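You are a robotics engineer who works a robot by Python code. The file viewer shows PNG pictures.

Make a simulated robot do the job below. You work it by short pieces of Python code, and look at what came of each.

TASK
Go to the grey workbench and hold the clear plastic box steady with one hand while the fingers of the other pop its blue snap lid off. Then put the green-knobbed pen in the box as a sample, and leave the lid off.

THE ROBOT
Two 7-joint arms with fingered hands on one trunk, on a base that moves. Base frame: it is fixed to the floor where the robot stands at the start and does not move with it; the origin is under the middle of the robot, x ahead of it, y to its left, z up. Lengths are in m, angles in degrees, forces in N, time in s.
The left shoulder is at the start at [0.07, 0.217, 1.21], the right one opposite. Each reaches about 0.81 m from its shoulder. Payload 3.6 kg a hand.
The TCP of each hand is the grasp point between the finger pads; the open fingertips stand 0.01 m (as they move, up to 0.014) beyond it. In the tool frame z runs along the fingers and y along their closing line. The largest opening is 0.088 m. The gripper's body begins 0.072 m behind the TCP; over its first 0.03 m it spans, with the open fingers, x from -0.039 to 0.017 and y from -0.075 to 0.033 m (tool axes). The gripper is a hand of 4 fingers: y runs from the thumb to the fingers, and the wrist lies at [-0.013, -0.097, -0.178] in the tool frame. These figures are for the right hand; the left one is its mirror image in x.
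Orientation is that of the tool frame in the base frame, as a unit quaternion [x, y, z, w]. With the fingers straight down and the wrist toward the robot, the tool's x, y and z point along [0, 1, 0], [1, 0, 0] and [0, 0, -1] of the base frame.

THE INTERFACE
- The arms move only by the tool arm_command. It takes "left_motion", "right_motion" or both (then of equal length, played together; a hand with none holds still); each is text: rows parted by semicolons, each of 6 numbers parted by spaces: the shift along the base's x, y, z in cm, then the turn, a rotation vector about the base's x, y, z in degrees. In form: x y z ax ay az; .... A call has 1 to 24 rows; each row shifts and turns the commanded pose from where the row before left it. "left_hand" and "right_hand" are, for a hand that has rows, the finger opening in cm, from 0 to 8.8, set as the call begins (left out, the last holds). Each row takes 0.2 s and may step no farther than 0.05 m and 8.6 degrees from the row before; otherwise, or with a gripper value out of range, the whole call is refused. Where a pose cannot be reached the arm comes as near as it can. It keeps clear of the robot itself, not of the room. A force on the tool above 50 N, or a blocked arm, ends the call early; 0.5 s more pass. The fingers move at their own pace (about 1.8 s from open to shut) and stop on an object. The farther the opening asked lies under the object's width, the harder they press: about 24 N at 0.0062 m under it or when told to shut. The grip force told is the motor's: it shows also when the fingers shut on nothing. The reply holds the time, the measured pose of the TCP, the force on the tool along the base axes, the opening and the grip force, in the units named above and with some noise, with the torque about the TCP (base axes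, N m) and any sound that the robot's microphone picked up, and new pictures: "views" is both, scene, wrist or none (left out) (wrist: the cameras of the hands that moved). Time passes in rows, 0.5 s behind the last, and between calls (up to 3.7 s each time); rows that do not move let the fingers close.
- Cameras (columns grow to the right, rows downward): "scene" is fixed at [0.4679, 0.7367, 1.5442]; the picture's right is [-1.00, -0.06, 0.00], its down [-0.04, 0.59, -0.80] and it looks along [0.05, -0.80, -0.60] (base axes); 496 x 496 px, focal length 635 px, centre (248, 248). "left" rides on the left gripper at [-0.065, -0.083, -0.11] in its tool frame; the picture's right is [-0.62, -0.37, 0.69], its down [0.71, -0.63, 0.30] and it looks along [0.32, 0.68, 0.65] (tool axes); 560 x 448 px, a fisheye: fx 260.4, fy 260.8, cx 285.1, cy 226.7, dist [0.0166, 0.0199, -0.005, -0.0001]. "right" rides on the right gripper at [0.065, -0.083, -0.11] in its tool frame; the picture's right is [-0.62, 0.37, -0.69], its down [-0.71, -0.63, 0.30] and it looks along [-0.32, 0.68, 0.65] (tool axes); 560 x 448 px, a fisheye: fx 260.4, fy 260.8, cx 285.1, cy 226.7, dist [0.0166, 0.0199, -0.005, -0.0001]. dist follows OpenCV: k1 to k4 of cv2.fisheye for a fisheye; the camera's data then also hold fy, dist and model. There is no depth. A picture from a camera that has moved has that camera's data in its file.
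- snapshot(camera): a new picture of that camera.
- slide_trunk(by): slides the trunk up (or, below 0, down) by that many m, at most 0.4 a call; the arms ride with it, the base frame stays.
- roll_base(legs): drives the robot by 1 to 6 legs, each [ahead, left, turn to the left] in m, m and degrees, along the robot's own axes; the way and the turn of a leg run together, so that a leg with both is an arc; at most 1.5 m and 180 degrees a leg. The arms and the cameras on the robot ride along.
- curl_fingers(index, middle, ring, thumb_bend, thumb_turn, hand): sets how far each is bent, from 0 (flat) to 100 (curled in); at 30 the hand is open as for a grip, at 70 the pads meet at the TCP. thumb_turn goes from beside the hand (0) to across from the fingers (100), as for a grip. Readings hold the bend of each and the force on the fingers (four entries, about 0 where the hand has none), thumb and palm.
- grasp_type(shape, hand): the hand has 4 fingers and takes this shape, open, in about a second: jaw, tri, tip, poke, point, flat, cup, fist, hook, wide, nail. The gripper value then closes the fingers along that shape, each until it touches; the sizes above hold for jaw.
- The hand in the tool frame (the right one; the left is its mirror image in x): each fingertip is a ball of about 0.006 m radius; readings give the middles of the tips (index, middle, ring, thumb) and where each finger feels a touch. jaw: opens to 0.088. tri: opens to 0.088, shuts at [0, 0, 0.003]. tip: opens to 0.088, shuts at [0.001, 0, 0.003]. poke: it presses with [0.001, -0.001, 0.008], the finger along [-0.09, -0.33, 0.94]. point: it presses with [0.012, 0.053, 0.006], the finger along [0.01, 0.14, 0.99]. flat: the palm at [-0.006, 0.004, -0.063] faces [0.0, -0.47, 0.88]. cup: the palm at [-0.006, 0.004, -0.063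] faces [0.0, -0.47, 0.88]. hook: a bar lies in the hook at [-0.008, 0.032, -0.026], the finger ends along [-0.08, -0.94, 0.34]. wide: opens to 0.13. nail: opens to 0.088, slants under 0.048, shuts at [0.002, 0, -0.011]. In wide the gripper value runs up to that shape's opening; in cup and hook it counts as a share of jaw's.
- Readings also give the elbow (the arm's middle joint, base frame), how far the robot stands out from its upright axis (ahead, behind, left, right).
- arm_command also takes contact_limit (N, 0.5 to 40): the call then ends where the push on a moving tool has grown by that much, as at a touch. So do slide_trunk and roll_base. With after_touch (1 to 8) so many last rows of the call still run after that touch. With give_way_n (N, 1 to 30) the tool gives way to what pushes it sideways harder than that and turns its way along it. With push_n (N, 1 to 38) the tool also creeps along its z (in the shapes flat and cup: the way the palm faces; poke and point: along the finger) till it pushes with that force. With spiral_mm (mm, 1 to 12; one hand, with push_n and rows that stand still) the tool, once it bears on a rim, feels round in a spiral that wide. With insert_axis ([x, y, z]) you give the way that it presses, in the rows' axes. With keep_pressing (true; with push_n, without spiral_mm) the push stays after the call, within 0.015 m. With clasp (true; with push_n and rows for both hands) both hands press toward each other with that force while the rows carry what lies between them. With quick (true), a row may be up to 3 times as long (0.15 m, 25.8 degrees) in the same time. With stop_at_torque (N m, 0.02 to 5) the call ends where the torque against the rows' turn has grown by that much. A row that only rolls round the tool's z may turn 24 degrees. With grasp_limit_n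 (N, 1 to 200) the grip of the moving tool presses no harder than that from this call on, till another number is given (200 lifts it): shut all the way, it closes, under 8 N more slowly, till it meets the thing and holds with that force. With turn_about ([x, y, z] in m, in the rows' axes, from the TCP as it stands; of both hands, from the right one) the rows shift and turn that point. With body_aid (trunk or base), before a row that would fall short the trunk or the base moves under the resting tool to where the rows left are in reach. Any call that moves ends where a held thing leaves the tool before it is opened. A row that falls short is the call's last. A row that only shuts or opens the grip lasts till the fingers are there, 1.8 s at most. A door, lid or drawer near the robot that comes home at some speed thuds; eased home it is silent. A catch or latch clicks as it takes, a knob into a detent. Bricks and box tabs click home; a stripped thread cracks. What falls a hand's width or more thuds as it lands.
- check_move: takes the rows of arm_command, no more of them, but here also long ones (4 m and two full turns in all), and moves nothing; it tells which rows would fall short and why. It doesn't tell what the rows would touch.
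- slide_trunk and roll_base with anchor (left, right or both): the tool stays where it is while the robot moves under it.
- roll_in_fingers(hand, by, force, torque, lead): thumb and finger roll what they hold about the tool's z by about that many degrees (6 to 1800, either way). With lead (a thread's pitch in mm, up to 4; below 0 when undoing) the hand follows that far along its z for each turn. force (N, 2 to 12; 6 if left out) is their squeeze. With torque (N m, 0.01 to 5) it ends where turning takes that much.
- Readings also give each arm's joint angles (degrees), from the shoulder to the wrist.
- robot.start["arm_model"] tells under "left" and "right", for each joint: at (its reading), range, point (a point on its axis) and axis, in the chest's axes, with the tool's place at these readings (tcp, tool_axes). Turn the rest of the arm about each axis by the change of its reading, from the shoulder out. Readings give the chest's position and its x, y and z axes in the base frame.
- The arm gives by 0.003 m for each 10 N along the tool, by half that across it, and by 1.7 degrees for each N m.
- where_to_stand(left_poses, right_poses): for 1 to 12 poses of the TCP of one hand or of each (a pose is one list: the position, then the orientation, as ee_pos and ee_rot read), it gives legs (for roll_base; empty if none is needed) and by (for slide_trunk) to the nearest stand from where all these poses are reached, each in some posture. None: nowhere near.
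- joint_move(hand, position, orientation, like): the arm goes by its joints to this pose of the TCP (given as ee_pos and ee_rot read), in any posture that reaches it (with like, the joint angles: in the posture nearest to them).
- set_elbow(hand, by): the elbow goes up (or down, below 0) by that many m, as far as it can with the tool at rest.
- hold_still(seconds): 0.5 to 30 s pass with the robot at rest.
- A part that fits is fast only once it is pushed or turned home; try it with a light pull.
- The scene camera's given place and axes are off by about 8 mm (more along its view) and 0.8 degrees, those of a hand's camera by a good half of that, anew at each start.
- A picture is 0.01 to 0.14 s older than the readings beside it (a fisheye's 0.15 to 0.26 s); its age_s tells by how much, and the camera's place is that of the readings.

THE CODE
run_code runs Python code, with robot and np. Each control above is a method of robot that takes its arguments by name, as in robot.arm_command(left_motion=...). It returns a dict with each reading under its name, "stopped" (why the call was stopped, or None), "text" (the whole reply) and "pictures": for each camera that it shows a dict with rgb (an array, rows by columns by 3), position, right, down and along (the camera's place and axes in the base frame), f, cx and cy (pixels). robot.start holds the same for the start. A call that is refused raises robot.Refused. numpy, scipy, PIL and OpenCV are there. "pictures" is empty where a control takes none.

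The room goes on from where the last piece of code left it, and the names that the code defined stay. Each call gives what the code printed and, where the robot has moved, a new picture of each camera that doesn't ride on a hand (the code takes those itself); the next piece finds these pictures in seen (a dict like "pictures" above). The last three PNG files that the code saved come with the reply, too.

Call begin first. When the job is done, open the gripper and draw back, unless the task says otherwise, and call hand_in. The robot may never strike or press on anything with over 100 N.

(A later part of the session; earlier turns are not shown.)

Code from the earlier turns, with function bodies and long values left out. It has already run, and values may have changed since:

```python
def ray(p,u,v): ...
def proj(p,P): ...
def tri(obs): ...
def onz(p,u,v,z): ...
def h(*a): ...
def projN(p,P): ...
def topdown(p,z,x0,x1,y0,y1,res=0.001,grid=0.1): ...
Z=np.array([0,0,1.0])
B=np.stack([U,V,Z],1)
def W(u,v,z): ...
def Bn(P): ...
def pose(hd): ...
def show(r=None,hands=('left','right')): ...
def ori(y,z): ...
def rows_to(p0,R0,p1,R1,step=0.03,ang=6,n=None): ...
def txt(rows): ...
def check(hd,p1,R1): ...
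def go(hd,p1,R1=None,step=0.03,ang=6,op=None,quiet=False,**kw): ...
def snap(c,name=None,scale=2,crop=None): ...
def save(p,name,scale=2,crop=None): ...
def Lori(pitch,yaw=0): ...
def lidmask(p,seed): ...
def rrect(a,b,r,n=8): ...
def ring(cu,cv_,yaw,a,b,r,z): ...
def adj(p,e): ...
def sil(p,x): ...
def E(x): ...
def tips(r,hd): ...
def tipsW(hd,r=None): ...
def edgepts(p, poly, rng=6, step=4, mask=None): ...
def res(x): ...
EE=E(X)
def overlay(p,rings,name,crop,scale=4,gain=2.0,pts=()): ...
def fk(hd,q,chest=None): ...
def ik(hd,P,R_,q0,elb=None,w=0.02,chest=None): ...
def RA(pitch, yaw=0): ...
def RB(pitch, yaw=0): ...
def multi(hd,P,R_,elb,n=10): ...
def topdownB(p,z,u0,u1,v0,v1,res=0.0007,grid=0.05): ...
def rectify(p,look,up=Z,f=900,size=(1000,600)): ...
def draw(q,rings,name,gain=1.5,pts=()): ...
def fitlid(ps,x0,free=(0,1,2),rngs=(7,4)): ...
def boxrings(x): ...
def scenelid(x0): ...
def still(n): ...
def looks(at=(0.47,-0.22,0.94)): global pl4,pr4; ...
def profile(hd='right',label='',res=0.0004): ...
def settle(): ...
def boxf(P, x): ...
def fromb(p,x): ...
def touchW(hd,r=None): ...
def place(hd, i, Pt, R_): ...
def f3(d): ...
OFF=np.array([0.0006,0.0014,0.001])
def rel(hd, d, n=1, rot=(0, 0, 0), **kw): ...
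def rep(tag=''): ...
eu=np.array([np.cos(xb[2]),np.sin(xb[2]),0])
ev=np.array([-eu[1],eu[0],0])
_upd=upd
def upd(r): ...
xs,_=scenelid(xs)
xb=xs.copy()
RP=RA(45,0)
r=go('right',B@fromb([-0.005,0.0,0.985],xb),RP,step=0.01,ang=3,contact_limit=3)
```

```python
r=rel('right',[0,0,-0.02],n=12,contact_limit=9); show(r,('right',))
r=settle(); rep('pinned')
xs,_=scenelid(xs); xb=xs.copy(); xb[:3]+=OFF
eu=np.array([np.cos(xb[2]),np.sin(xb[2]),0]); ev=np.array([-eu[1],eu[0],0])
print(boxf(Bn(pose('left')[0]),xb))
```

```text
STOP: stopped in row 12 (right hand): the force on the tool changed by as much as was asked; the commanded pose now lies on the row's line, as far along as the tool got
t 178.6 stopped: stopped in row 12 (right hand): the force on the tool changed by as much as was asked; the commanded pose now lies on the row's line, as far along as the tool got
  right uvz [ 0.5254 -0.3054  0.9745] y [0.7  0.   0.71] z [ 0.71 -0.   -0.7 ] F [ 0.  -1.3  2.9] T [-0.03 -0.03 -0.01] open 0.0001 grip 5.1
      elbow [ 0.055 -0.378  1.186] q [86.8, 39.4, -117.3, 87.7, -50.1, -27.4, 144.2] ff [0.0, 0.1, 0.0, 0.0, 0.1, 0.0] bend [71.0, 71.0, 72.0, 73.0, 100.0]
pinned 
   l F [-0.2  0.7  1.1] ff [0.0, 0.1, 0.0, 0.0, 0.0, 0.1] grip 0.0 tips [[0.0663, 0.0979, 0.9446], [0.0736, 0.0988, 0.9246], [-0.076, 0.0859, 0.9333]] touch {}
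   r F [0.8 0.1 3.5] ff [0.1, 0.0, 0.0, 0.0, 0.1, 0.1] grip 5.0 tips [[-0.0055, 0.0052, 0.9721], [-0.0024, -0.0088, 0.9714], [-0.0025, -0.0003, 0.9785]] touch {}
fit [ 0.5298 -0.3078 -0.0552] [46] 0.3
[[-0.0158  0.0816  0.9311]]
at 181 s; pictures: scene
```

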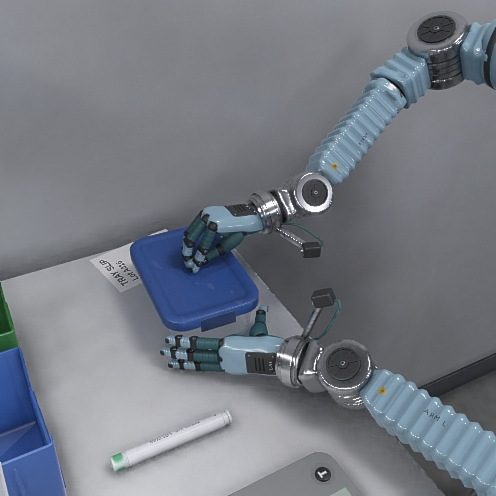

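```python
r=rel('right',[0,0,-0.0017],n=2); rep('pin')
r=rel('left',eu*0.003-ev*0.012+Z*-0.002,n=4); rep('in1')
r=rel('left',-ev*0.008,n=4,contact_limit=5); rep('in2'); print(boxf(Bn(pose('left')[0]),xb),boxf(tipsW('left'),xb)[2])
r=upd(robot.curl_fingers(hand='left',middle=11,thumb_bend=26)); rep('close'); tips(r,'left')
r=settle(); rep(); tips(r,'left')
xs,_=scenelid(xs)
looks((0.47,-0.24,0.94))
```

```text
pin 
   l F [-0.6  0.2 -0.1] ff [0.0, 0.0, 0.1, 0.1, 0.1, 0.0] grip 0.0 tips [[0.0661, 0.098, 0.9447], [0.0734, 0.099, 0.9247], [-0.0761, 0.0859, 0.9334]] touch {}
   r F [0.7 0.  5. ] ff [0.1, 16.0, 0.0, 0.0, 0.1, 0.0] grip 4.8 tips [[-0.0056, 0.0055, 0.972], [-0.0025, -0.0085, 0.9713], [-0.0026, -0.0, 0.9784]] touch {1: [-0.001, -0.0062, 0.9723]}
in1 
   l F [0.4 0.  1.3] ff [0.0, 0.0, 0.3, 0.1, 0.0, 0.0] grip 0.5 tips [[0.0682, 0.085, 0.9416], [0.0755, 0.0859, 0.9216], [-0.0741, 0.0729, 0.9303]] touch {2: [0.0709, 0.0945, 0.8996]}
   r F [0.6 0.6 4.1] ff [0.1, 0.0, 0.0, 0.1, 0.0, 0.1] grip 4.8 tips [[-0.0056, 0.0055, 0.972], [-0.0025, -0.0085, 0.9713], [-0.0026, -0.0, 0.9784]] touch {}
in2 
   l F [-0.6  0.9 -1.4] ff [0.1, 0.1, 0.2, 0.0, 1.4, 0.0] grip 0.6 tips [[0.066, 0.0758, 0.9416], [0.0766, 0.0785, 0.9221], [-0.0752, 0.0654, 0.9327]] touch {3: [-0.06, 0.0751, 0.9356]}
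   r F [ 0.8 -0.5  5.4] ff [0.0, 0.0, 0.1, 0.0, 0.0, 0.0] grip 4.8 tips [[-0.0056, 0.0054, 0.9719], [-0.0025, -0.0086, 0.9712], [-0.0026, -0.0001, 0.9783]] touch {}
[[-0.0127  0.0611  0.9286]] [0.0757 0.0938 0.9059]
close 
   l F [-0.2  1.9 -0.3] ff [0.0, 2.9, 0.3, 0.0, 3.5, 0.0] grip 3.5 tips [[0.0679, 0.0782, 0.9398], [0.0642, 0.0683, 0.9193], [-0.0689, 0.0606, 0.9385]] touch {1: [0.062, 0.0664, 0.9199], 2: [0.0682, 0.0856, 0.9002], 3: [-0.0585, 0.0705, 0.9401]}
   r F [ 1.7 -1.6  5.3] ff [0.0, 0.0, 0.0, 0.0, 0.0, 0.0] grip 4.9 tips [[-0.0052, 0.0051, 0.9718], [-0.0003, -0.0095, 0.9725], [-0.0021, -0.0005, 0.9782]] touch {}
left fingers bend [0.0, 11.0, 1.0, 26.0, 91.0] open 0.1231 tips [[-0.0088, 0.0803, -0.0199], [0.0093, 0.0769, -0.006], [0.0274, 0.0806, -0.0193], [-0.0103, -0.0563, -0.001]]
 
   l F [0.7 2.7 0.5] ff [0.1, 3.5, 0.9, 0.0, 3.2, 0.0] grip 3.4 tips [[0.0678, 0.0781, 0.9399], [0.0624, 0.0684, 0.9199], [-0.069, 0.0605, 0.9386]] touch {1: [0.0605, 0.0653, 0.92], 2: [0.0638, 0.0796, 0.9002], 3: [-0.0587, 0.0699, 0.9401]}
   r F [ 0.6 -0.8  4.8] ff [0.0, 0.0, 0.1, 0.0, 0.0, 0.0] grip 5.2 tips [[-0.0052, 0.005, 0.9718], [-0.0004, -0.0096, 0.9725], [-0.0022, -0.0006, 0.9782]] touch {}
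left fingers bend [0.0, 11.0, 6.0, 26.0, 91.0] open 0.1232 tips [[-0.0088, 0.0803, -0.0199], [0.0089, 0.0751, -0.0062], [0.0261, 0.0765, -0.0135], [-0.0103, -0.0563, -0.001]]
fit [ 0.534  -0.3057 -0.0755] [26] 0.59
at 192 s; pictures: scene, b.png, a.png
```

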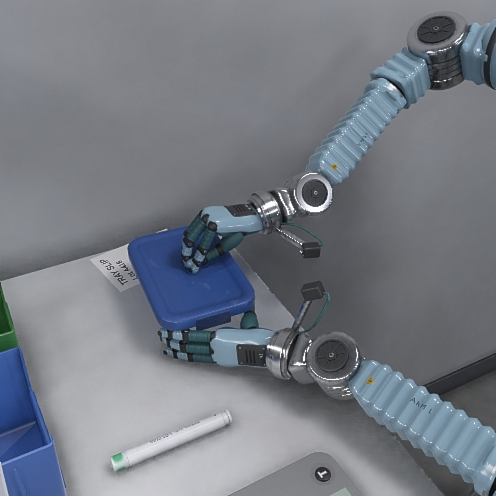

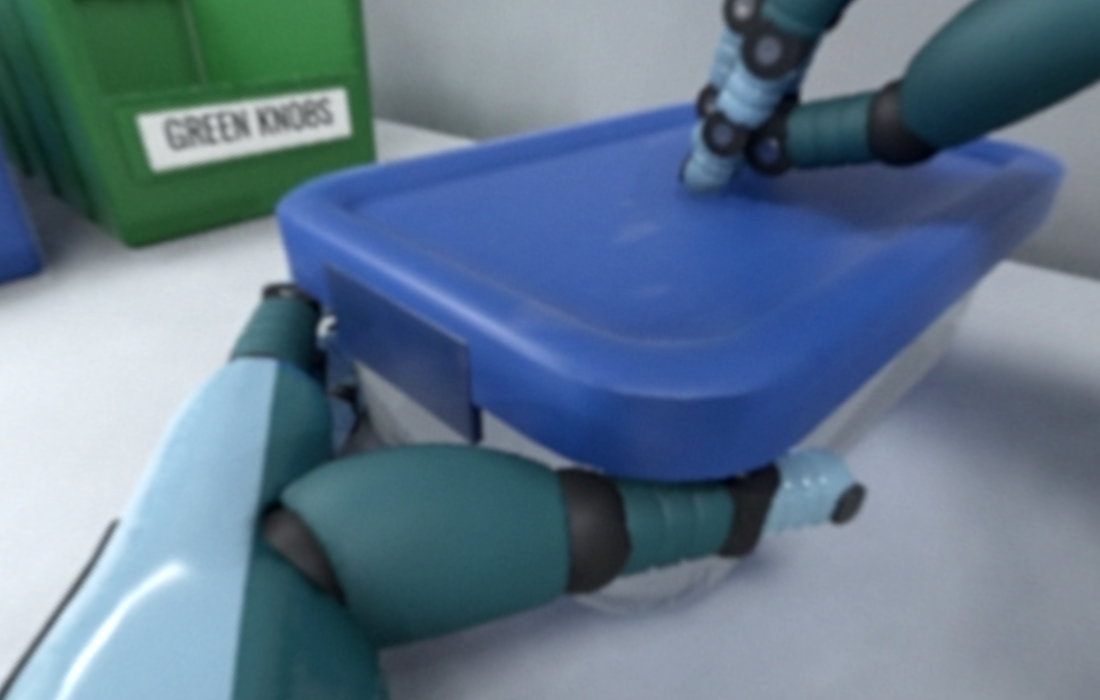

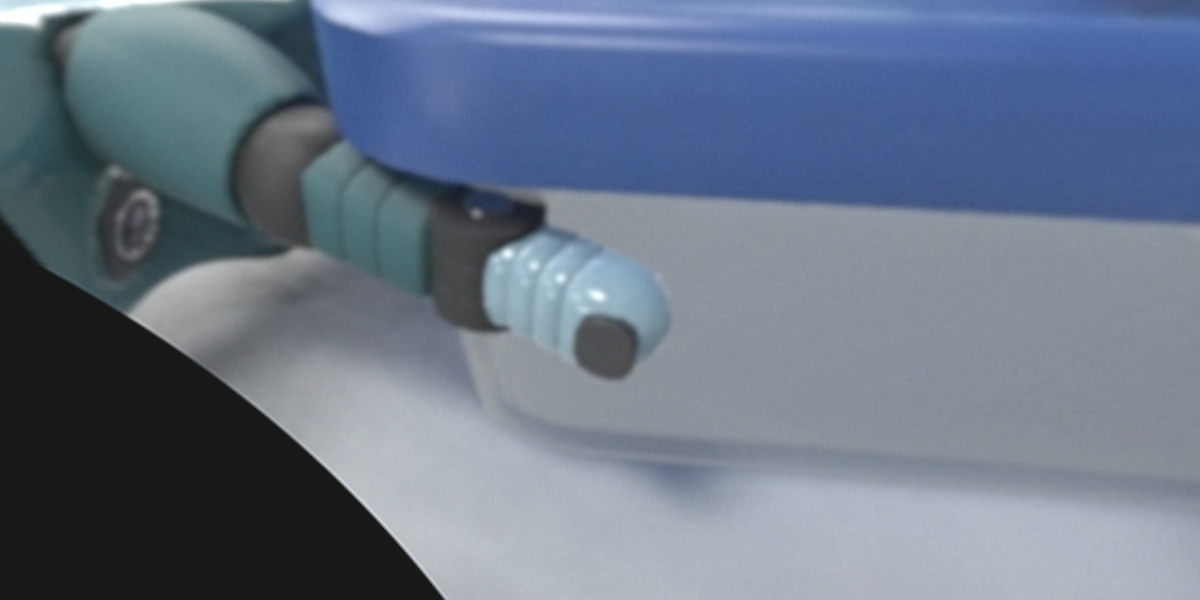

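```python
def lfit(x0):
    p=snap('left'); return fitlid([adj(p,EE['L'])],x0,rngs=(8,4))
x1=lfit(xb)
r=upd(robot.curl_fingers(hand='left',middle=15,thumb_bend=30)); r=settle(); rep('15/30'); tips(r,'left')
x1=lfit(x1)
r=upd(robot.curl_fingers(hand='left',middle=19,thumb_bend=34)); r=settle(); rep('19/34'); tips(r,'left')
x1=lfit(x1)
looks((0.47,-0.24,0.94))
```

```text
fit [ 0.534  -0.3045 -0.0796] [43] 0.49
15/30 
   l F [-0.4  2.1 -0.7] ff [0.0, 4.8, 0.2, 0.0, 6.1, 0.0] grip 5.6 tips [[0.0688, 0.0785, 0.9401], [0.0617, 0.0661, 0.92], [-0.0598, 0.0587, 0.9342]] touch {1: [0.0587, 0.0635, 0.9195], 3: [-0.0522, 0.0641, 0.936]}
   r F [-0.3 -0.9  5.6] ff [0.0, 0.1, 0.0, 0.0, 0.1, 0.0] grip 4.8 tips [[-0.0053, 0.0049, 0.9716], [-0.0013, -0.0096, 0.9713], [-0.0023, -0.0006, 0.978]] touch {}
left fingers bend [0.0, 14.0, 0.0, 21.0, 96.0] open 0.1161 tips [[-0.0088, 0.0803, -0.0199], [0.0083, 0.0734, -0.0035], [0.028, 0.0867, -0.0267], [-0.0064, -0.0481, 0.0023]]
fit [ 0.5327 -0.3152 -0.132 ] [50] 0.68
19/34 
   l F [3.2 2.6 0.9] ff [0.0, 4.1, 0.5, 0.0, 2.4, 0.0] grip 3.1 tips [[0.0709, 0.0776, 0.94], [0.0608, 0.0647, 0.9182], [-0.0611, 0.0591, 0.9317]] touch {1: [0.0567, 0.062, 0.9185], 2: [0.0725, 0.0847, 0.8999], 3: [-0.0523, 0.0634, 0.933]}
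   r F [ 0.7 -1.7  5.2] ff [0.0, 0.1, 0.1, 0.1, 0.0, 0.1] grip 4.8 tips [[-0.0053, 0.0049, 0.9716], [-0.0013, -0.0096, 0.9713], [-0.0023, -0.0006, 0.978]] touch {}
left fingers bend [0.0, 16.0, 0.0, 32.0, 100.0] open 0.1187 tips [[-0.0088, 0.0803, -0.0199], [0.0099, 0.0705, -0.0027], [0.0265, 0.0825, -0.0204], [-0.0037, -0.0514, 0.001]]
fit [ 0.5344 -0.319  -0.1237] [75] 0.48
at 202 s; pictures: scene, b.png, a.png
```

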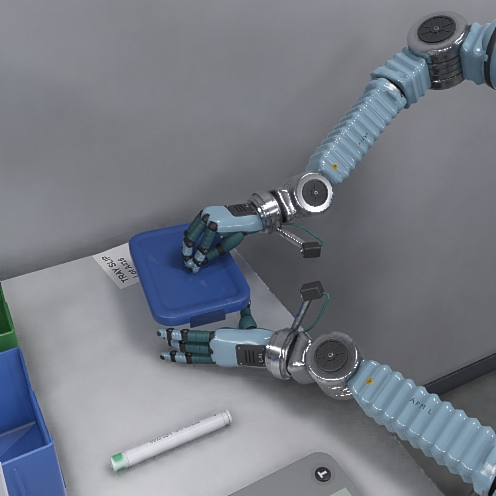

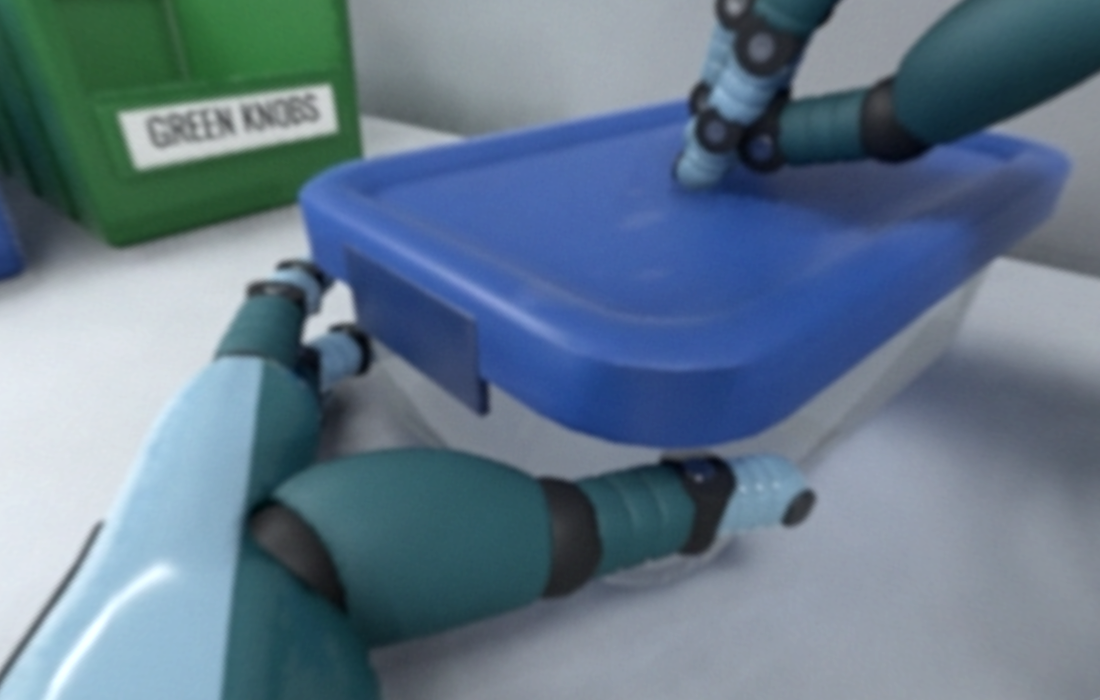

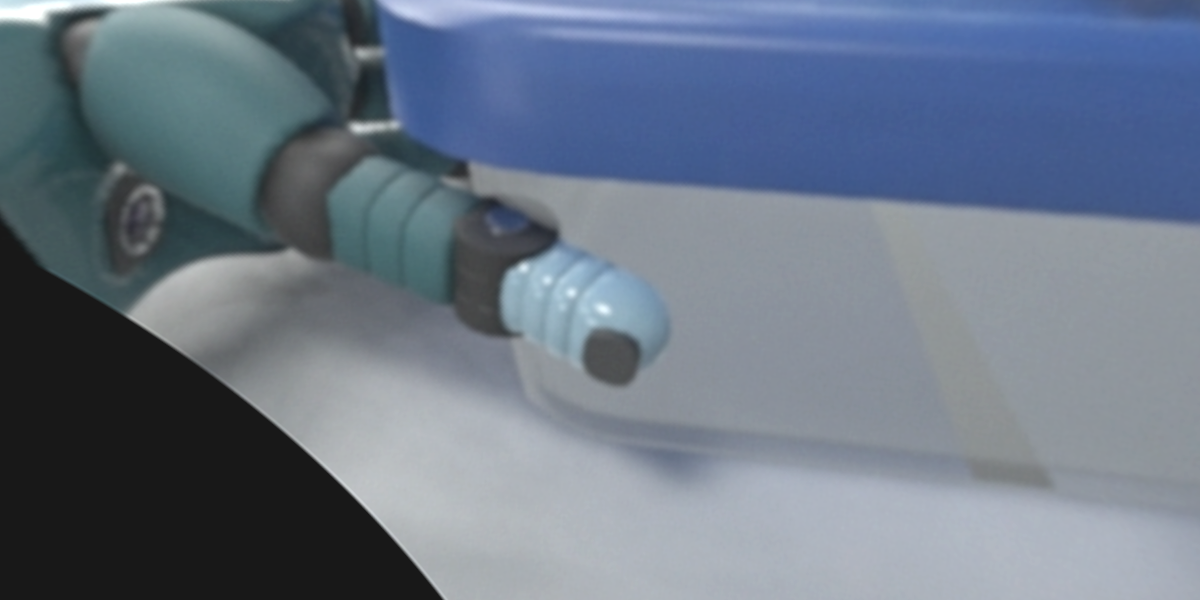

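```python
r=upd(robot.curl_fingers(hand='left',index=0,middle=0,ring=0,thumb_bend=14,thumb_turn=100))
r=rel('left',[0,0.035,0.003],n=4)
r=rel('right',[0,0,0.03],n=3)
r=upd(robot.grasp_type(shape='poke',hand='right')); r=settle(); tips(r,'right')
x1=lfit(x1); xb=x1.copy()
RP=RA(50,0)
r=go('right',place('right',0,fromb([-0.005,0.02,0.985],xb),RP),RP,step=0.008,ang=2)
r=rel('right',[0,0,-0.016],n=10,contact_limit=6)
r=settle(); rep('pinned')
x1=lfit(x1)
looks((0.5,-0.26,0.96))
```

```text
right poke bend [71.0, 93.0, 95.0, 100.0, 100.0] open 0.0001 tips [[0.0018, -0.0005, 0.0028], [-0.0068, -0.0032, -0.0392], [-0.0211, -0.0061, -0.0462], [0.0043, -0.0025, -0.0352]]
fit [ 0.5331 -0.3182 -0.131 ] [88] 1.12
t 212.1 stopped: None
  right uvz [ 0.5289 -0.2992  0.9864] y [0.77 0.   0.64] z [ 0.64 -0.   -0.77] F [-0.2 -0.7 -0.2] T [-0.    0.04  0.05] open 0.0001 grip 0.1
      elbow [ 0.063 -0.373  1.216] q [93.6, 37.8, -121.0, 89.5, -34.6, -23.1, 134.7] ff [0.0, 0.0, 0.0, 0.0, 0.1, 0.0] bend [71.0, 93.0, 95.0, 100.0, 100.0]
pinned 
   l F [-0.2  0.3  0.6] ff [0.0, 0.0, 0.0, 0.0, 0.0, 0.1] grip 0.1 tips [[0.0539, 0.1282, 0.9421], [0.0625, 0.1283, 0.923], [-0.086, 0.1041, 0.9321]] touch {}
   r F [-0.3 -1.   2.4] ff [1.9, 0.0, 0.1, 0.1, 0.0, 0.1] grip 0.0 tips [[-0.0032, 0.0202, 0.9698], [-0.0319, 0.0079, 0.9999], [-0.0303, 0.0193, 0.9973]] touch {0: [-0.004, 0.0198, 0.966]}
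fit [ 0.5331 -0.3182 -0.1279] [70] 1.03
at 215 s; pictures: scene, b.png, a.png
```

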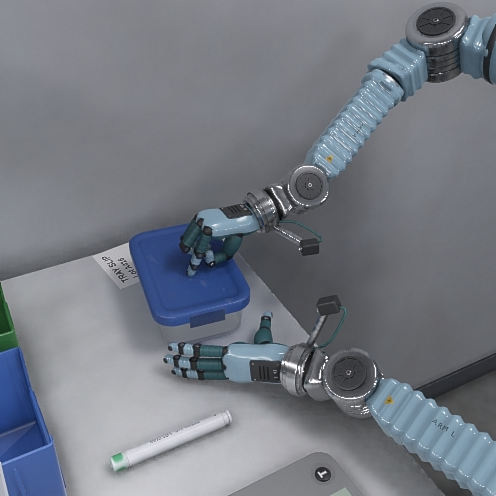

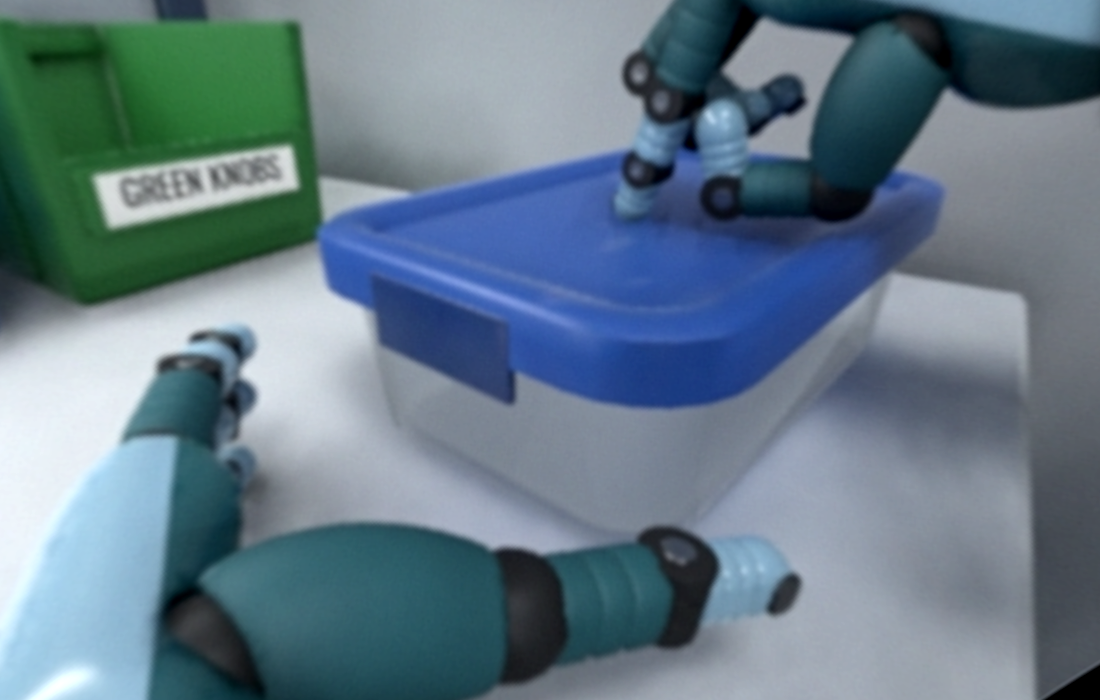

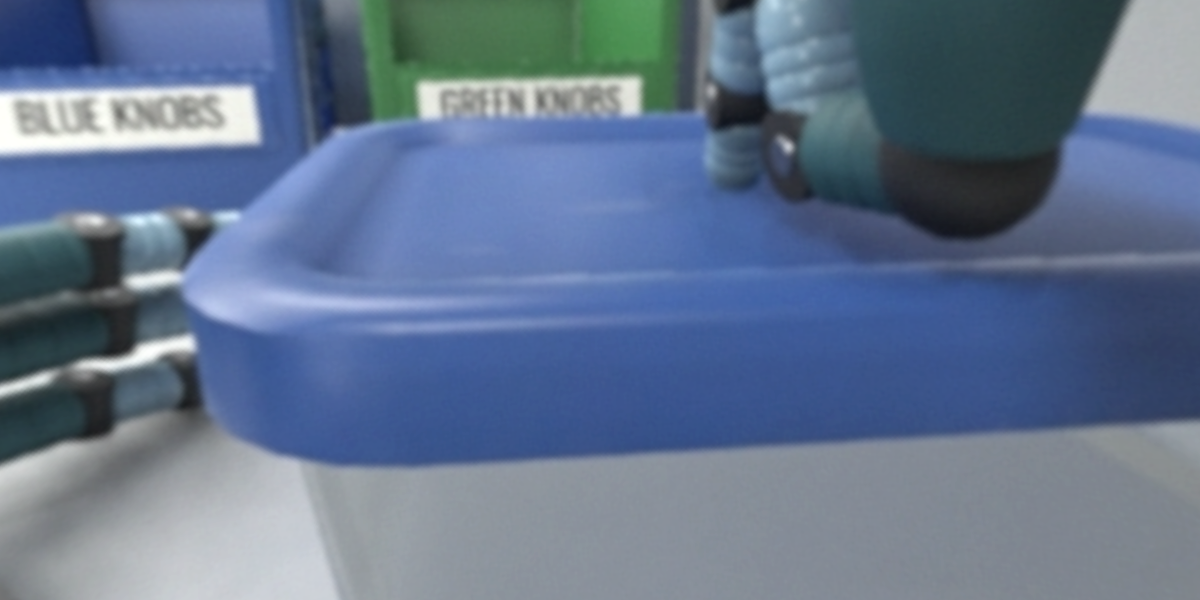

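```python
r=rel('right',[0,0,-0.0015],n=2); rep()
r=rel('right',[-0.009,0.018,0],n=8); rep('drag')
x1[:3]+=[-0.006,0.015,0.03]
x1=lfit(x1); xs,_=scenelid(x1)
```

```text
l F [-0.6  0.2  0.2] ff [0.0, 0.1, 0.1, 0.0, 0.0, 0.0] grip 0.0 tips [[0.0536, 0.1283, 0.9423], [0.0623, 0.1284, 0.9232], [-0.0863, 0.1042, 0.9323]] touch {}
   r F [-0.5  0.2  2.7] ff [3.4, 0.1, 0.0, 0.1, 0.0, 0.0] grip 0.1 tips [[-0.0026, 0.0208, 0.9696], [-0.0314, 0.0084, 0.9996], [-0.0297, 0.0198, 0.997]] touch {0: [-0.0016, 0.0218, 0.9666]}
drag 
   l F [ 0.2 -0.1  0.2] ff [0.0, 0.0, 0.0, 0.0, 0.0, 0.0] grip 0.2 tips [[0.0537, 0.1283, 0.9423], [0.0624, 0.1283, 0.9232], [-0.0862, 0.1042, 0.9323]] touch {}
   r F [ 0.5 -0.5  3.7] ff [3.7, 0.0, 0.0, 0.0, 0.1, 0.0] grip 0.1 tips [[-0.0156, 0.0342, 0.9696], [-0.0427, 0.0218, 0.9992], [-0.0411, 0.0332, 0.9966]] touch {0: [-0.016, 0.0337, 0.965]}
fit [ 0.5264 -0.3089 -0.1553] [74] 0.96
fit [ 0.5245 -0.3072 -0.1575] [40] 0.23
at 218 s; pictures: scene
```

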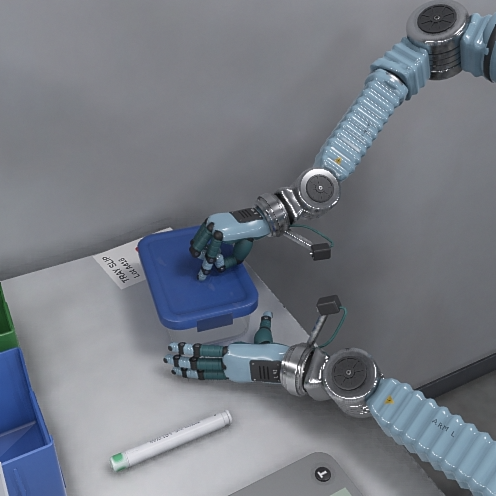

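```python
xb=xs.copy(); xb[:3]=(xs[:3]+OFF+x1[:3])/2
piv=tipsW('right')[0]; print(xb[:3],piv)
RL=Lori(12,np.degrees(xb[2])+1)
r=go('left',B@fromb([-0.0115,0.095,0.930],xb),RL,step=0.005,ang=1.5,contact_limit=3,quiet=True)
r=upd(robot.set_elbow(hand='left',by=0.03))
r=go('left',B@fromb([-0.0115,0.068,0.9295],xb),RL,step=0.003,ang=1.5,contact_limit=3); rep('in')
r=upd(robot.curl_fingers(hand='left',middle=7)); rep()
P,R_=pose('left')
r=rel('left',[0,0,0],n=10,rot=(0,0,8),turn_about=(B@piv-P).tolist()); show(r,('left',))
xg=xb.copy(); xg[2]+=0.12; xg[0]+=0.002
x1=lfit(xg); xb=x1.copy(); rep('turned')
looks((0.5,-0.26,0.96))
```

```text
[ 0.5258 -0.3074 -0.1559] [ 0.522  -0.2822  0.9696]
t 222.3 stopped: None
  left uvz [ 0.5261 -0.2389  0.9294] y [ 0.99 -0.14 -0.  ] z [-0.14 -0.97 -0.21] F [-0.4  0.6  0.6] T [ 0.    0.   -0.01] open 0.1286 grip 0.1
      elbow [0.348 0.254 0.999] q [30.7, 24.9, -52.4, 82.8, -27.1, -13.4, 150.1] ff [0.0, 0.0, 0.1, 0.0, 0.1, 0.0] bend [0.0, 1.0, 0.0, 19.0, 97.0]
   right_touch [[0.0011, -0.0003, 0.0073], None, None, None]
in 
   l F [-0.4  0.6  0.6] ff [0.0, 0.0, 0.1, 0.0, 0.1, 0.0] grip 0.1 tips [[0.0697, 0.0866, 0.942], [0.0786, 0.0862, 0.923], [-0.071, 0.0695, 0.9304]] touch {}
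   r F [-1.4 -1.   2.7] ff [2.5, 0.0, 0.1, 0.0, 0.0, 0.0] grip 0.1 tips [[-0.0047, 0.0265, 0.9706], [-0.0347, 0.0141, 0.9993], [-0.0331, 0.0257, 0.9952]] touch {0: [-0.0043, 0.0268, 0.9654]}
 
   l F [-0.   0.4 -0.1] ff [0.0, 0.1, 0.1, 0.0, 0.1, 0.1] grip 0.0 tips [[0.0698, 0.0867, 0.9417], [0.072, 0.0791, 0.9217], [-0.071, 0.0696, 0.9301]] touch {}
   r F [-1.1  0.1  2.9] ff [2.8, 0.1, 0.0, 0.0, 0.0, 0.1] grip 0.0 tips [[-0.0045, 0.0265, 0.9706], [-0.0344, 0.0141, 0.9993], [-0.0328, 0.0257, 0.9952]] touch {0: [-0.0041, 0.0266, 0.9662]}
t 225.7 stopped: None
  left uvz [ 0.5229 -0.238   0.9291] y [1. 0. 0.] z [ 0.   -0.98 -0.21] F [-0.1  0.4  0.3] T [-0.05 -0.03  0.01] open 0.1287 grip 0.1
      elbow [0.307 0.239 0.979] q [23.0, 18.5, -44.8, 86.2, -32.6, -21.8, 145.5] ff [0.0, 0.1, 0.1, 0.1, 0.0, 0.0] bend [0.0, 7.0, 0.0, 19.0, 97.0]
   right_touch [[0.001, 0.0004, 0.0059], None, None, None]
fit [ 0.5284 -0.3063 -0.1436] [72] 0.38
turned 
   l F [-0.1  0.4  0.3] ff [0.0, 0.1, 0.1, 0.1, 0.0, 0.0] grip 0.1 tips [[0.0616, 0.096, 0.9422], [0.0648, 0.0888, 0.9222], [-0.0757, 0.0606, 0.9298]] touch {}
   r F [-0.6 -0.4  3.7] ff [3.0, 0.0, 0.0, 0.1, 0.1, 0.1] grip 0.1 tips [[-0.0063, 0.0253, 0.9706], [-0.0365, 0.0133, 0.9993], [-0.0347, 0.0248, 0.9951]] touch {0: [-0.0063, 0.0255, 0.9669]}
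at 226 s; pictures: scene, b.png, a.png
```

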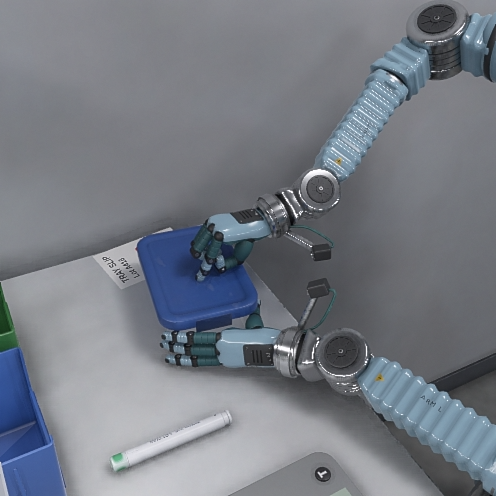

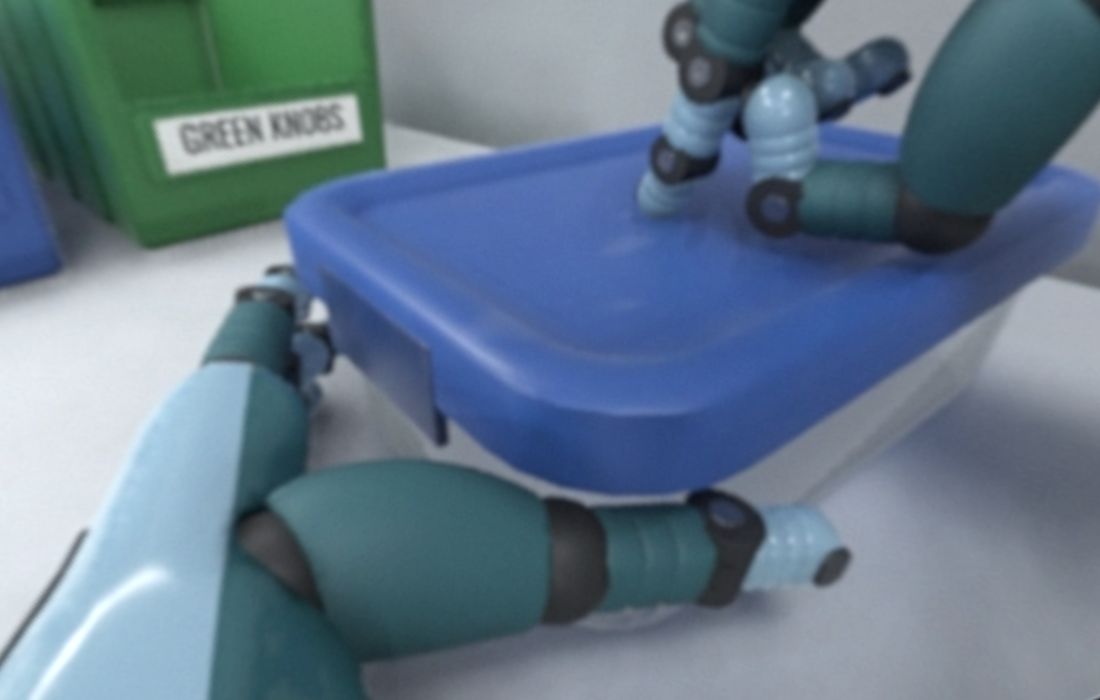

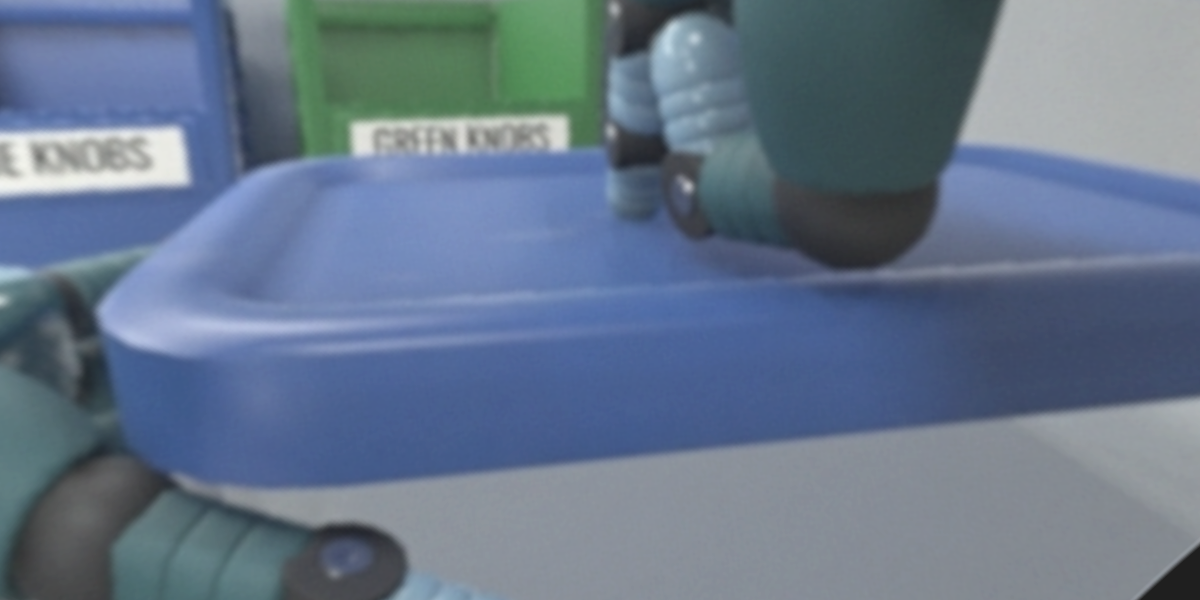

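```python
r=upd(robot.curl_fingers(hand='left',middle=0))
RL=Lori(12,-7)
r=go('left',B@fromb([-0.0115,0.060,0.9295],xb),RL,step=0.002,ang=1,contact_limit=3); rep('in')
r=upd(robot.curl_fingers(hand='left',middle=9)); rep()
r=rel('left',[-0.008,0.001,0],n=6,rot=(0,0,3)); rep('pull')
xg=xb.copy(); xg[2]+=0.08
x1=lfit(xg); xs,_=scenelid(x1); xb=x1.copy(); rep('turned')
```

```text
t 228.6 stopped: None
  left uvz [ 0.523  -0.2455  0.9288] y [ 0.99 -0.13 -0.  ] z [-0.13 -0.97 -0.2 ] F [-0.7  1.7 -1.8] T [-0.09  0.12  0.01] open 0.1297 grip 1.9
      elbow [0.332 0.242 0.994] q [28.9, 22.1, -49.7, 82.4, -24.5, -14.1, 144.4] ff [2.0, 0.1, 0.0, 0.1, 1.6, 0.0] bend [1.0, 1.0, 0.0, 16.0, 97.0]
   left_touch [[-0.0153, 0.0549, -0.0445], None, None, [-0.0076, -0.0456, -0.0173]]
   right_touch [[0.0013, 0.0007, 0.0072], None, None, None]
in 
   l F [-0.7  1.7 -1.8] ff [2.0, 0.1, 0.0, 0.1, 1.6, 0.0] grip 1.9 tips [[0.066, 0.0781, 0.9427], [0.0748, 0.0784, 0.923], [-0.0776, 0.0615, 0.9375]] touch {0: [0.0403, 0.1006, 0.9527], 3: [-0.0599, 0.0741, 0.9399]}
   r F [ 0.3 -2.4  2.7] ff [3.0, 0.1, 0.0, 0.1, 0.0, 0.0] grip 0.0 tips [[-0.006, 0.0225, 0.9705], [-0.0362, 0.0105, 0.9992], [-0.0344, 0.0221, 0.995]] touch {0: [-0.0049, 0.0231, 0.966]}
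 
   l F [-0.5  0.2 -0.2] ff [0.2, 0.0, 0.0, 0.1, 1.5, 0.0] grip 0.8 tips [[0.0687, 0.0796, 0.9448], [0.0662, 0.068, 0.9229], [-0.0749, 0.0596, 0.9396]] touch {3: [-0.0583, 0.0727, 0.9411]}
   r F [ 1.4 -1.   2.6] ff [2.6, 0.1, 0.0, 0.0, 0.0, 0.0] grip 0.1 tips [[-0.0062, 0.0226, 0.9708], [-0.0363, 0.0106, 0.9995], [-0.0346, 0.0222, 0.9953]] touch {0: [-0.0069, 0.022, 0.9662]}
pull 
   l F [ 1.7  0.7 -0.8] ff [1.3, 0.9, 0.0, 0.0, 0.7, 0.0] grip 1.6 tips [[0.0641, 0.09, 0.9474], [0.0567, 0.0726, 0.924], [-0.081, 0.0544, 0.9459]] touch {0: [0.0383, 0.0998, 0.9548], 1: [0.054, 0.0704, 0.9231], 3: [-0.0657, 0.0729, 0.9485]}
   r F [-0.6 -0.2  2. ] ff [3.3, 0.0, 0.0, 0.0, 0.0, 0.0] grip 0.0 tips [[-0.0072, 0.0256, 0.9701], [-0.0367, 0.0127, 0.9997], [-0.0349, 0.0242, 0.9956]] touch {0: [-0.0067, 0.0258, 0.9665]}
fit [ 0.5272 -0.3031 -0.1763] [49] 0.76
fit [ 0.525  -0.3085 -0.1767] [26] 0.27
turned 
   l F [ 1.7  0.7 -0.8] ff [1.3, 0.9, 0.0, 0.0, 0.7, 0.0] grip 1.6 tips [[0.0629, 0.0892, 0.9474], [0.056, 0.0715, 0.924], [-0.081, 0.0488, 0.9459]] touch {0: [0.0368, 0.0981, 0.9548], 1: [0.0534, 0.0693, 0.9231], 3: [-0.0662, 0.0678, 0.9485]}
   r F [-0.6 -0.2  2. ] ff [3.3, 0.0, 0.0, 0.0, 0.0, 0.0] grip 0.0 tips [[-0.0062, 0.0224, 0.9701], [-0.0353, 0.0086, 0.9997], [-0.0339, 0.0202, 0.9956]] touch {0: [-0.0058, 0.0227, 0.9665]}
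at 232 s; pictures: scene
```

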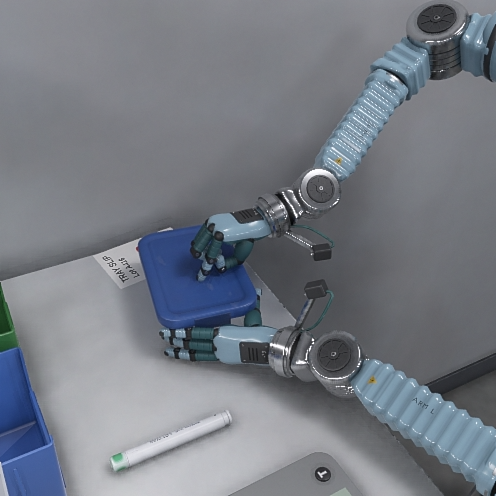

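```python
r=rel('left',[0.004,0.03,0.003],n=5)
for i in range(5):
    r=upd(robot.hold_still(seconds=0.5)); print(r['left_bend'],np.array(r['left_fingertips']).round(4).tolist())
xs,_=scenelid(xs)
looks((0.5,-0.26,0.96))
```

```text
STOP: stopped in row 3 (left hand): the held thing left the tool; the commanded pose is now the measured one
[0.0, 9.0, 0.0, 20.0, 89.0] [[-0.0105, 0.0838, -0.0249], [0.0094, 0.0788, -0.0068], [0.0269, 0.0815, -0.02], [-0.01, -0.0606, -0.0026]]
[0.0, 9.0, 0.0, 20.0, 89.0] [[-0.0094, 0.0827, -0.0229], [0.0094, 0.0788, -0.0068], [0.0269, 0.0815, -0.02], [-0.01, -0.0606, -0.0026]]
[0.0, 9.0, 0.0, 19.0, 89.0] [[-0.0094, 0.0841, -0.024], [0.0094, 0.0788, -0.0068], [0.0269, 0.0815, -0.02], [-0.0099, -0.062, -0.0034]]
[0.0, 9.0, 0.0, 19.0, 89.0] [[-0.0102, 0.0814, -0.0208], [0.0094, 0.0788, -0.0068], [0.0269, 0.0815, -0.02], [-0.0104, -0.0609, -0.0036]]
[0.0, 9.0, 0.0, 19.0, 89.0] [[-0.0102, 0.0814, -0.0208], [0.0094, 0.0788, -0.0068], [0.0269, 0.0815, -0.02], [-0.0104, -0.0609, -0.0036]]
fit [ 0.5266 -0.3085 -0.1834] [31] 0.31
at 235 s; pictures: scene, b.png, a.png
```

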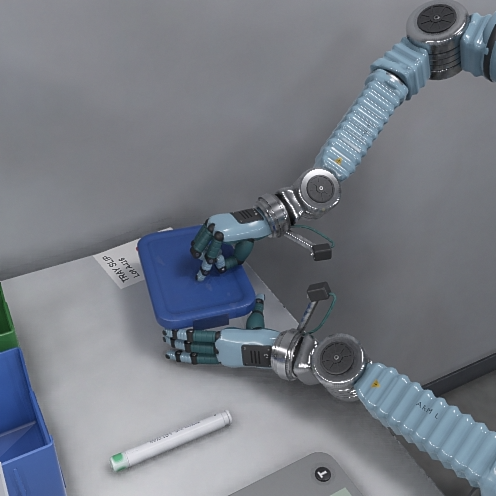

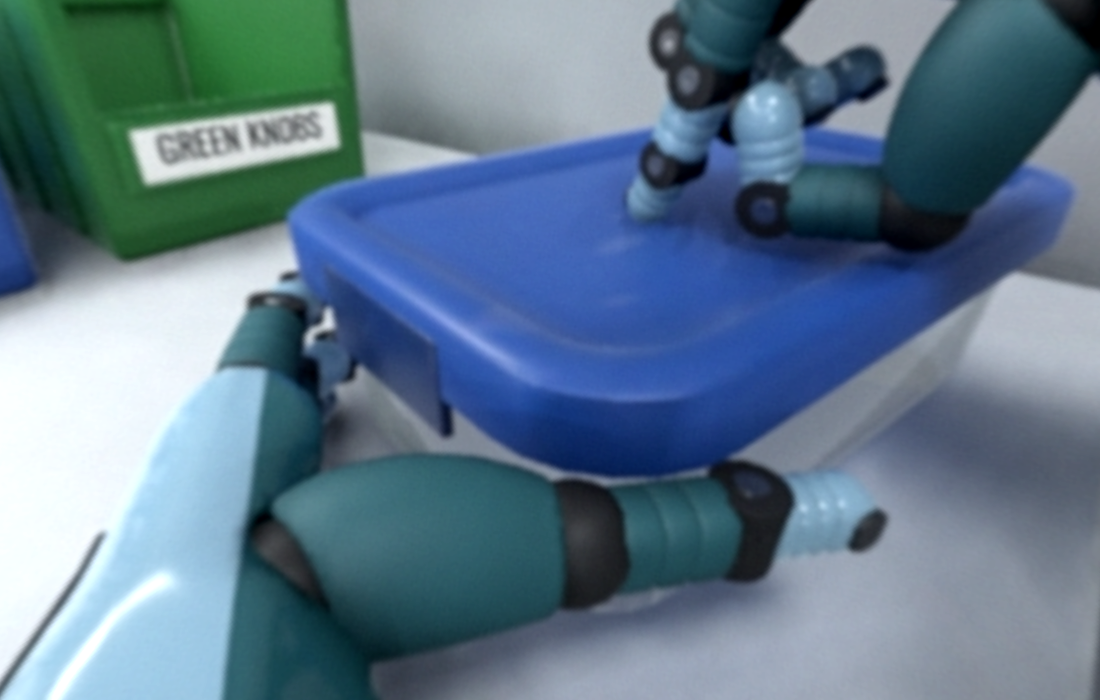

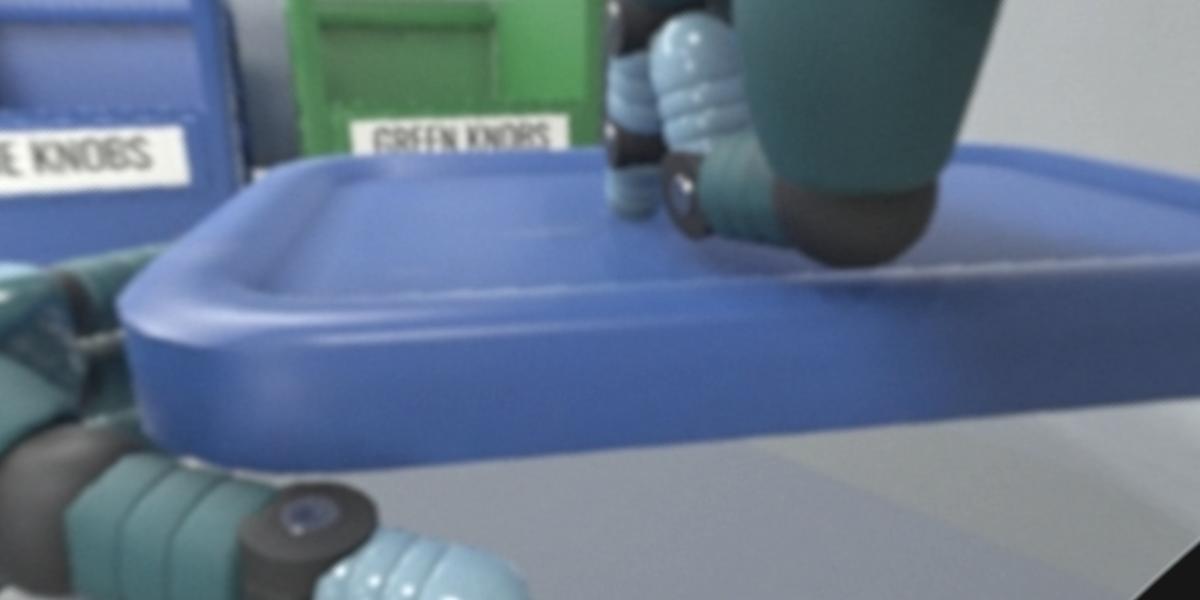

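```python
r=rel('right',[0,0,0.03],n=3)
r=rel('left',[0.0,0.02,0.002],n=3)
r=upd(robot.grasp_type(shape='wide',hand='left'))
r=go('right',W(0.42,-0.31,1.10),RA(52,0),step=0.015,ang=3)
r=upd(robot.grasp_type(shape='jaw',hand='right'))
for i in range(3):
    r=upd(robot.set_elbow(hand='right',by=-0.08)); show(r,('right',))
    if Bn(r['right_elbow'])[1]<-0.44: break
```

```text
t 240.7 stopped: None
  right uvz [ 0.4218 -0.3095  1.1023] y [ 0.78 -0.    0.62] z [ 0.62  0.   -0.78] F [ 0.  -0.4 -0.1] T [0.04 0.02 0.  ] open 0.0001 grip 0.0
      elbow [-0.066 -0.395  1.273] q [119.9, 62.8, -129.8, 119.1, 0.5, -18.8, 100.7] ff [0.0, 0.1, 0.1, 0.1, 0.0, 0.0] bend [71.0, 93.0, 95.0, 100.0, 100.0]
t 243.6 stopped: None
  right uvz [ 0.4206 -0.3091  1.1024] y [ 0.79 -0.    0.62] z [ 0.62 -0.   -0.79] F [-0.5  0.5  0.8] T [0.01 0.02 0.01] open 0.082 grip 0.1
      elbow [-0.079 -0.402  1.2  ] q [82.7, 68.4, -88.2, 119.1, 28.0, -22.5, 60.3] ff [0.0, 0.1, 0.0, 0.1, 0.0, 0.0] bend [30.0, 30.0, 30.0, 35.0, 97.0]
t 245.5 stopped: None
  right uvz [ 0.4224 -0.3096  1.1019] y [ 0.79 -0.    0.62] z [ 0.62  0.   -0.79] F [-0.3  0.7 -0.3] T [ 0.   -0.04  0.  ] open 0.082 grip 0.0
      elbow [-0.074 -0.385  1.116] q [43.1, 60.2, -43.4, 119.2, 42.2, -32.4, 30.9] ff [0.1, 0.0, 0.0, 0.0, 0.0, 0.0] bend [30.0, 30.0, 30.0, 35.0, 97.0]
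t 247.2 stopped: None
  right uvz [ 0.4219 -0.3099  1.1019] y [0.78 0.   0.62] z [ 0.62  0.   -0.78] F [-0.2  0.7  0.2] T [ 0.    0.   -0.03] open 0.082 grip 0.0
      elbow [-0.054 -0.341  1.039] q [25.8, 43.0, -20.6, 119.1, 45.1, -44.6, 10.3] ff [0.0, 0.0, 0.1, 0.0, 0.1, 0.0] bend [30.0, 30.0, 30.0, 35.0, 97.0]
at 248 s; pictures: scene
```

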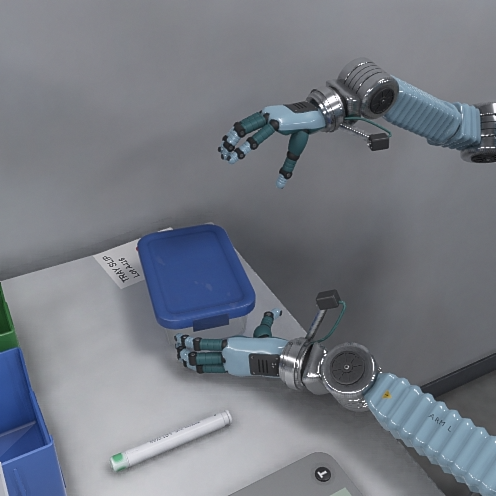

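```python
r=go('right',W(0.38,-0.30,1.08),RA(30,-3),step=0.015,ang=3,op=3.2)
r=go('right',W(0.375,-0.33,0.985),RA(14,-6),step=0.015,ang=3)
xs,_=scenelid(xs); x1=lfit(xs); xb=xs.copy(); xb[:3]+=OFF
RL=Lori(13,-7)
r=go('left',B@fromb([0.0,0.098,0.930],xb),RL,step=0.004,ang=1,contact_limit=3,quiet=True)
r=upd(robot.set_elbow(hand='left',by=0.03))
r=go('left',B@fromb([-0.001,0.073,0.9295],xb),RL,step=0.003,ang=1,contact_limit=3); rep()
xs,_=scenelid(xs)
```

```text
t 251.6 stopped: None
  right uvz [ 0.3784 -0.3004  1.0806] y [ 0.5  -0.02  0.86] z [ 0.86 -0.05 -0.5 ] F [-0.   0.4 -0.1] T [-0.    0.01  0.  ] open 0.0336 grip 0.1
      elbow [-0.132 -0.278  0.996] q [-3.3, 38.8, -9.1, 127.2, 30.7, -13.7, 9.0] ff [0.0, 0.0, 0.1, 0.1, 0.0, 0.0] bend [55.0, 55.0, 55.0, 53.0, 100.0]
t 253.4 stopped: None
  right uvz [ 0.375  -0.3301  0.9843] y [ 0.24 -0.03  0.97] z [ 0.96 -0.09 -0.25] F [ 0.1  0.3 -0.3] T [-0.01  0.01  0.03] open 0.0336 grip 0.0
      elbow [-0.136 -0.26   0.985] q [-5.5, 35.6, -18.2, 103.5, 25.6, 27.4, 6.8] ff [0.0, 0.0, 0.0, 0.1, 0.1, 0.1] bend [55.0, 55.0, 55.0, 53.0, 100.0]
fit [ 0.5263 -0.3089 -0.1839] [56] 0.32
fit [ 0.5264 -0.3079 -0.1847] [100] 1.01
t 259.0 stopped: None
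  left uvz [ 0.5388 -0.2364  0.9292] y [ 0.99 -0.12  0.  ] z [-0.12 -0.97 -0.23] F [ 0.6 -0.7  0.2] T [-0.01 -0.01 -0.01] open 0.13 grip 0.0
      elbow [0.353 0.253 1.009] q [33.5, 26.5, -55.2, 82.2, -27.1, -15.0, 152.7] ff [0.1, 0.0, 0.1, 0.1, 0.1, 0.0] bend [13.0, 15.0, 12.0, 0.0, 100.0]
 
   l F [ 0.6 -0.7  0.2] ff [0.1, 0.0, 0.1, 0.1, 0.1, 0.0] grip 0.0 tips [[0.0679, 0.0867, 0.9375], [0.0686, 0.089, 0.9226], [-0.0726, 0.0807, 0.9319]] touch {}
   r F [-0.5  0.4  0.1] ff [0.1, 0.0, 0.0, 0.0, 0.0, 0.0] grip 0.1 tips [[-0.1369, -0.0448, 1.0052], [-0.1361, -0.058, 1.0049], [-0.1491, -0.0508, 0.9614]] touch {}
fit [ 0.5263 -0.3088 -0.1844] [54] 0.36
at 259 s; pictures: scene
```

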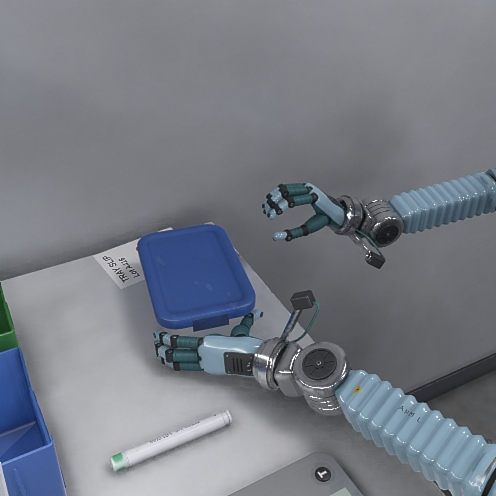

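```python
def track(x0,dv=0,dyaw=0):
    g=x0.copy(); g[1]+=dv; g[2]+=dyaw
    p=snap('scene'); return fitlid([adj(p,EE['S'])],g,rngs=(10,6,3))
r=rel('left',[-0.008,-0.015,0],n=6,rot=(0,0,5),contact_limit=4); xs=track(xs,-0.008,0.05)
r=rel('left',[-0.004,-0.02,0],n=6,rot=(0,0,2),contact_limit=4); xs=track(xs,-0.018,0.05)
xb=xs.copy(); xb[:3]+=OFF; rep(); show(r,('left',))
```

```text
fit [ 0.5263 -0.3167 -0.1716] [44] 0.28
fit [ 0.5289 -0.3337 -0.136 ] [51] 0.35
 
   l F [-0.4  0.3  0.4] ff [0.0, 0.0, 0.1, 0.1, 0.2, 0.0] grip 0.1 tips [[0.0566, 0.0807, 0.9387], [0.0571, 0.083, 0.9238], [-0.083, 0.0641, 0.9333]] touch {}
   r F [-0.1 -0.1  0. ] ff [0.0, 0.0, 0.1, 0.2, 0.0, 0.1] grip 0.0 tips [[-0.145, -0.0141, 1.0053], [-0.1448, -0.0273, 1.005], [-0.1574, -0.0195, 0.9615]] touch {}
t 262.3 stopped: None
  left uvz [ 0.5266 -0.2705  0.9305] y [ 1. -0.  0.] z [-0.   -0.97 -0.23] F [-0.4  0.3  0.4] T [ 0.03 -0.02 -0.02] open 0.13 grip 0.1
      elbow [0.322 0.214 0.988] q [29.2, 14.7, -48.7, 79.0, -32.5, -23.0, 147.2] ff [0.0, 0.0, 0.1, 0.1, 0.2, 0.0] bend [13.0, 15.0, 12.0, 0.0, 100.0]
at 262 s; pictures: scene
```

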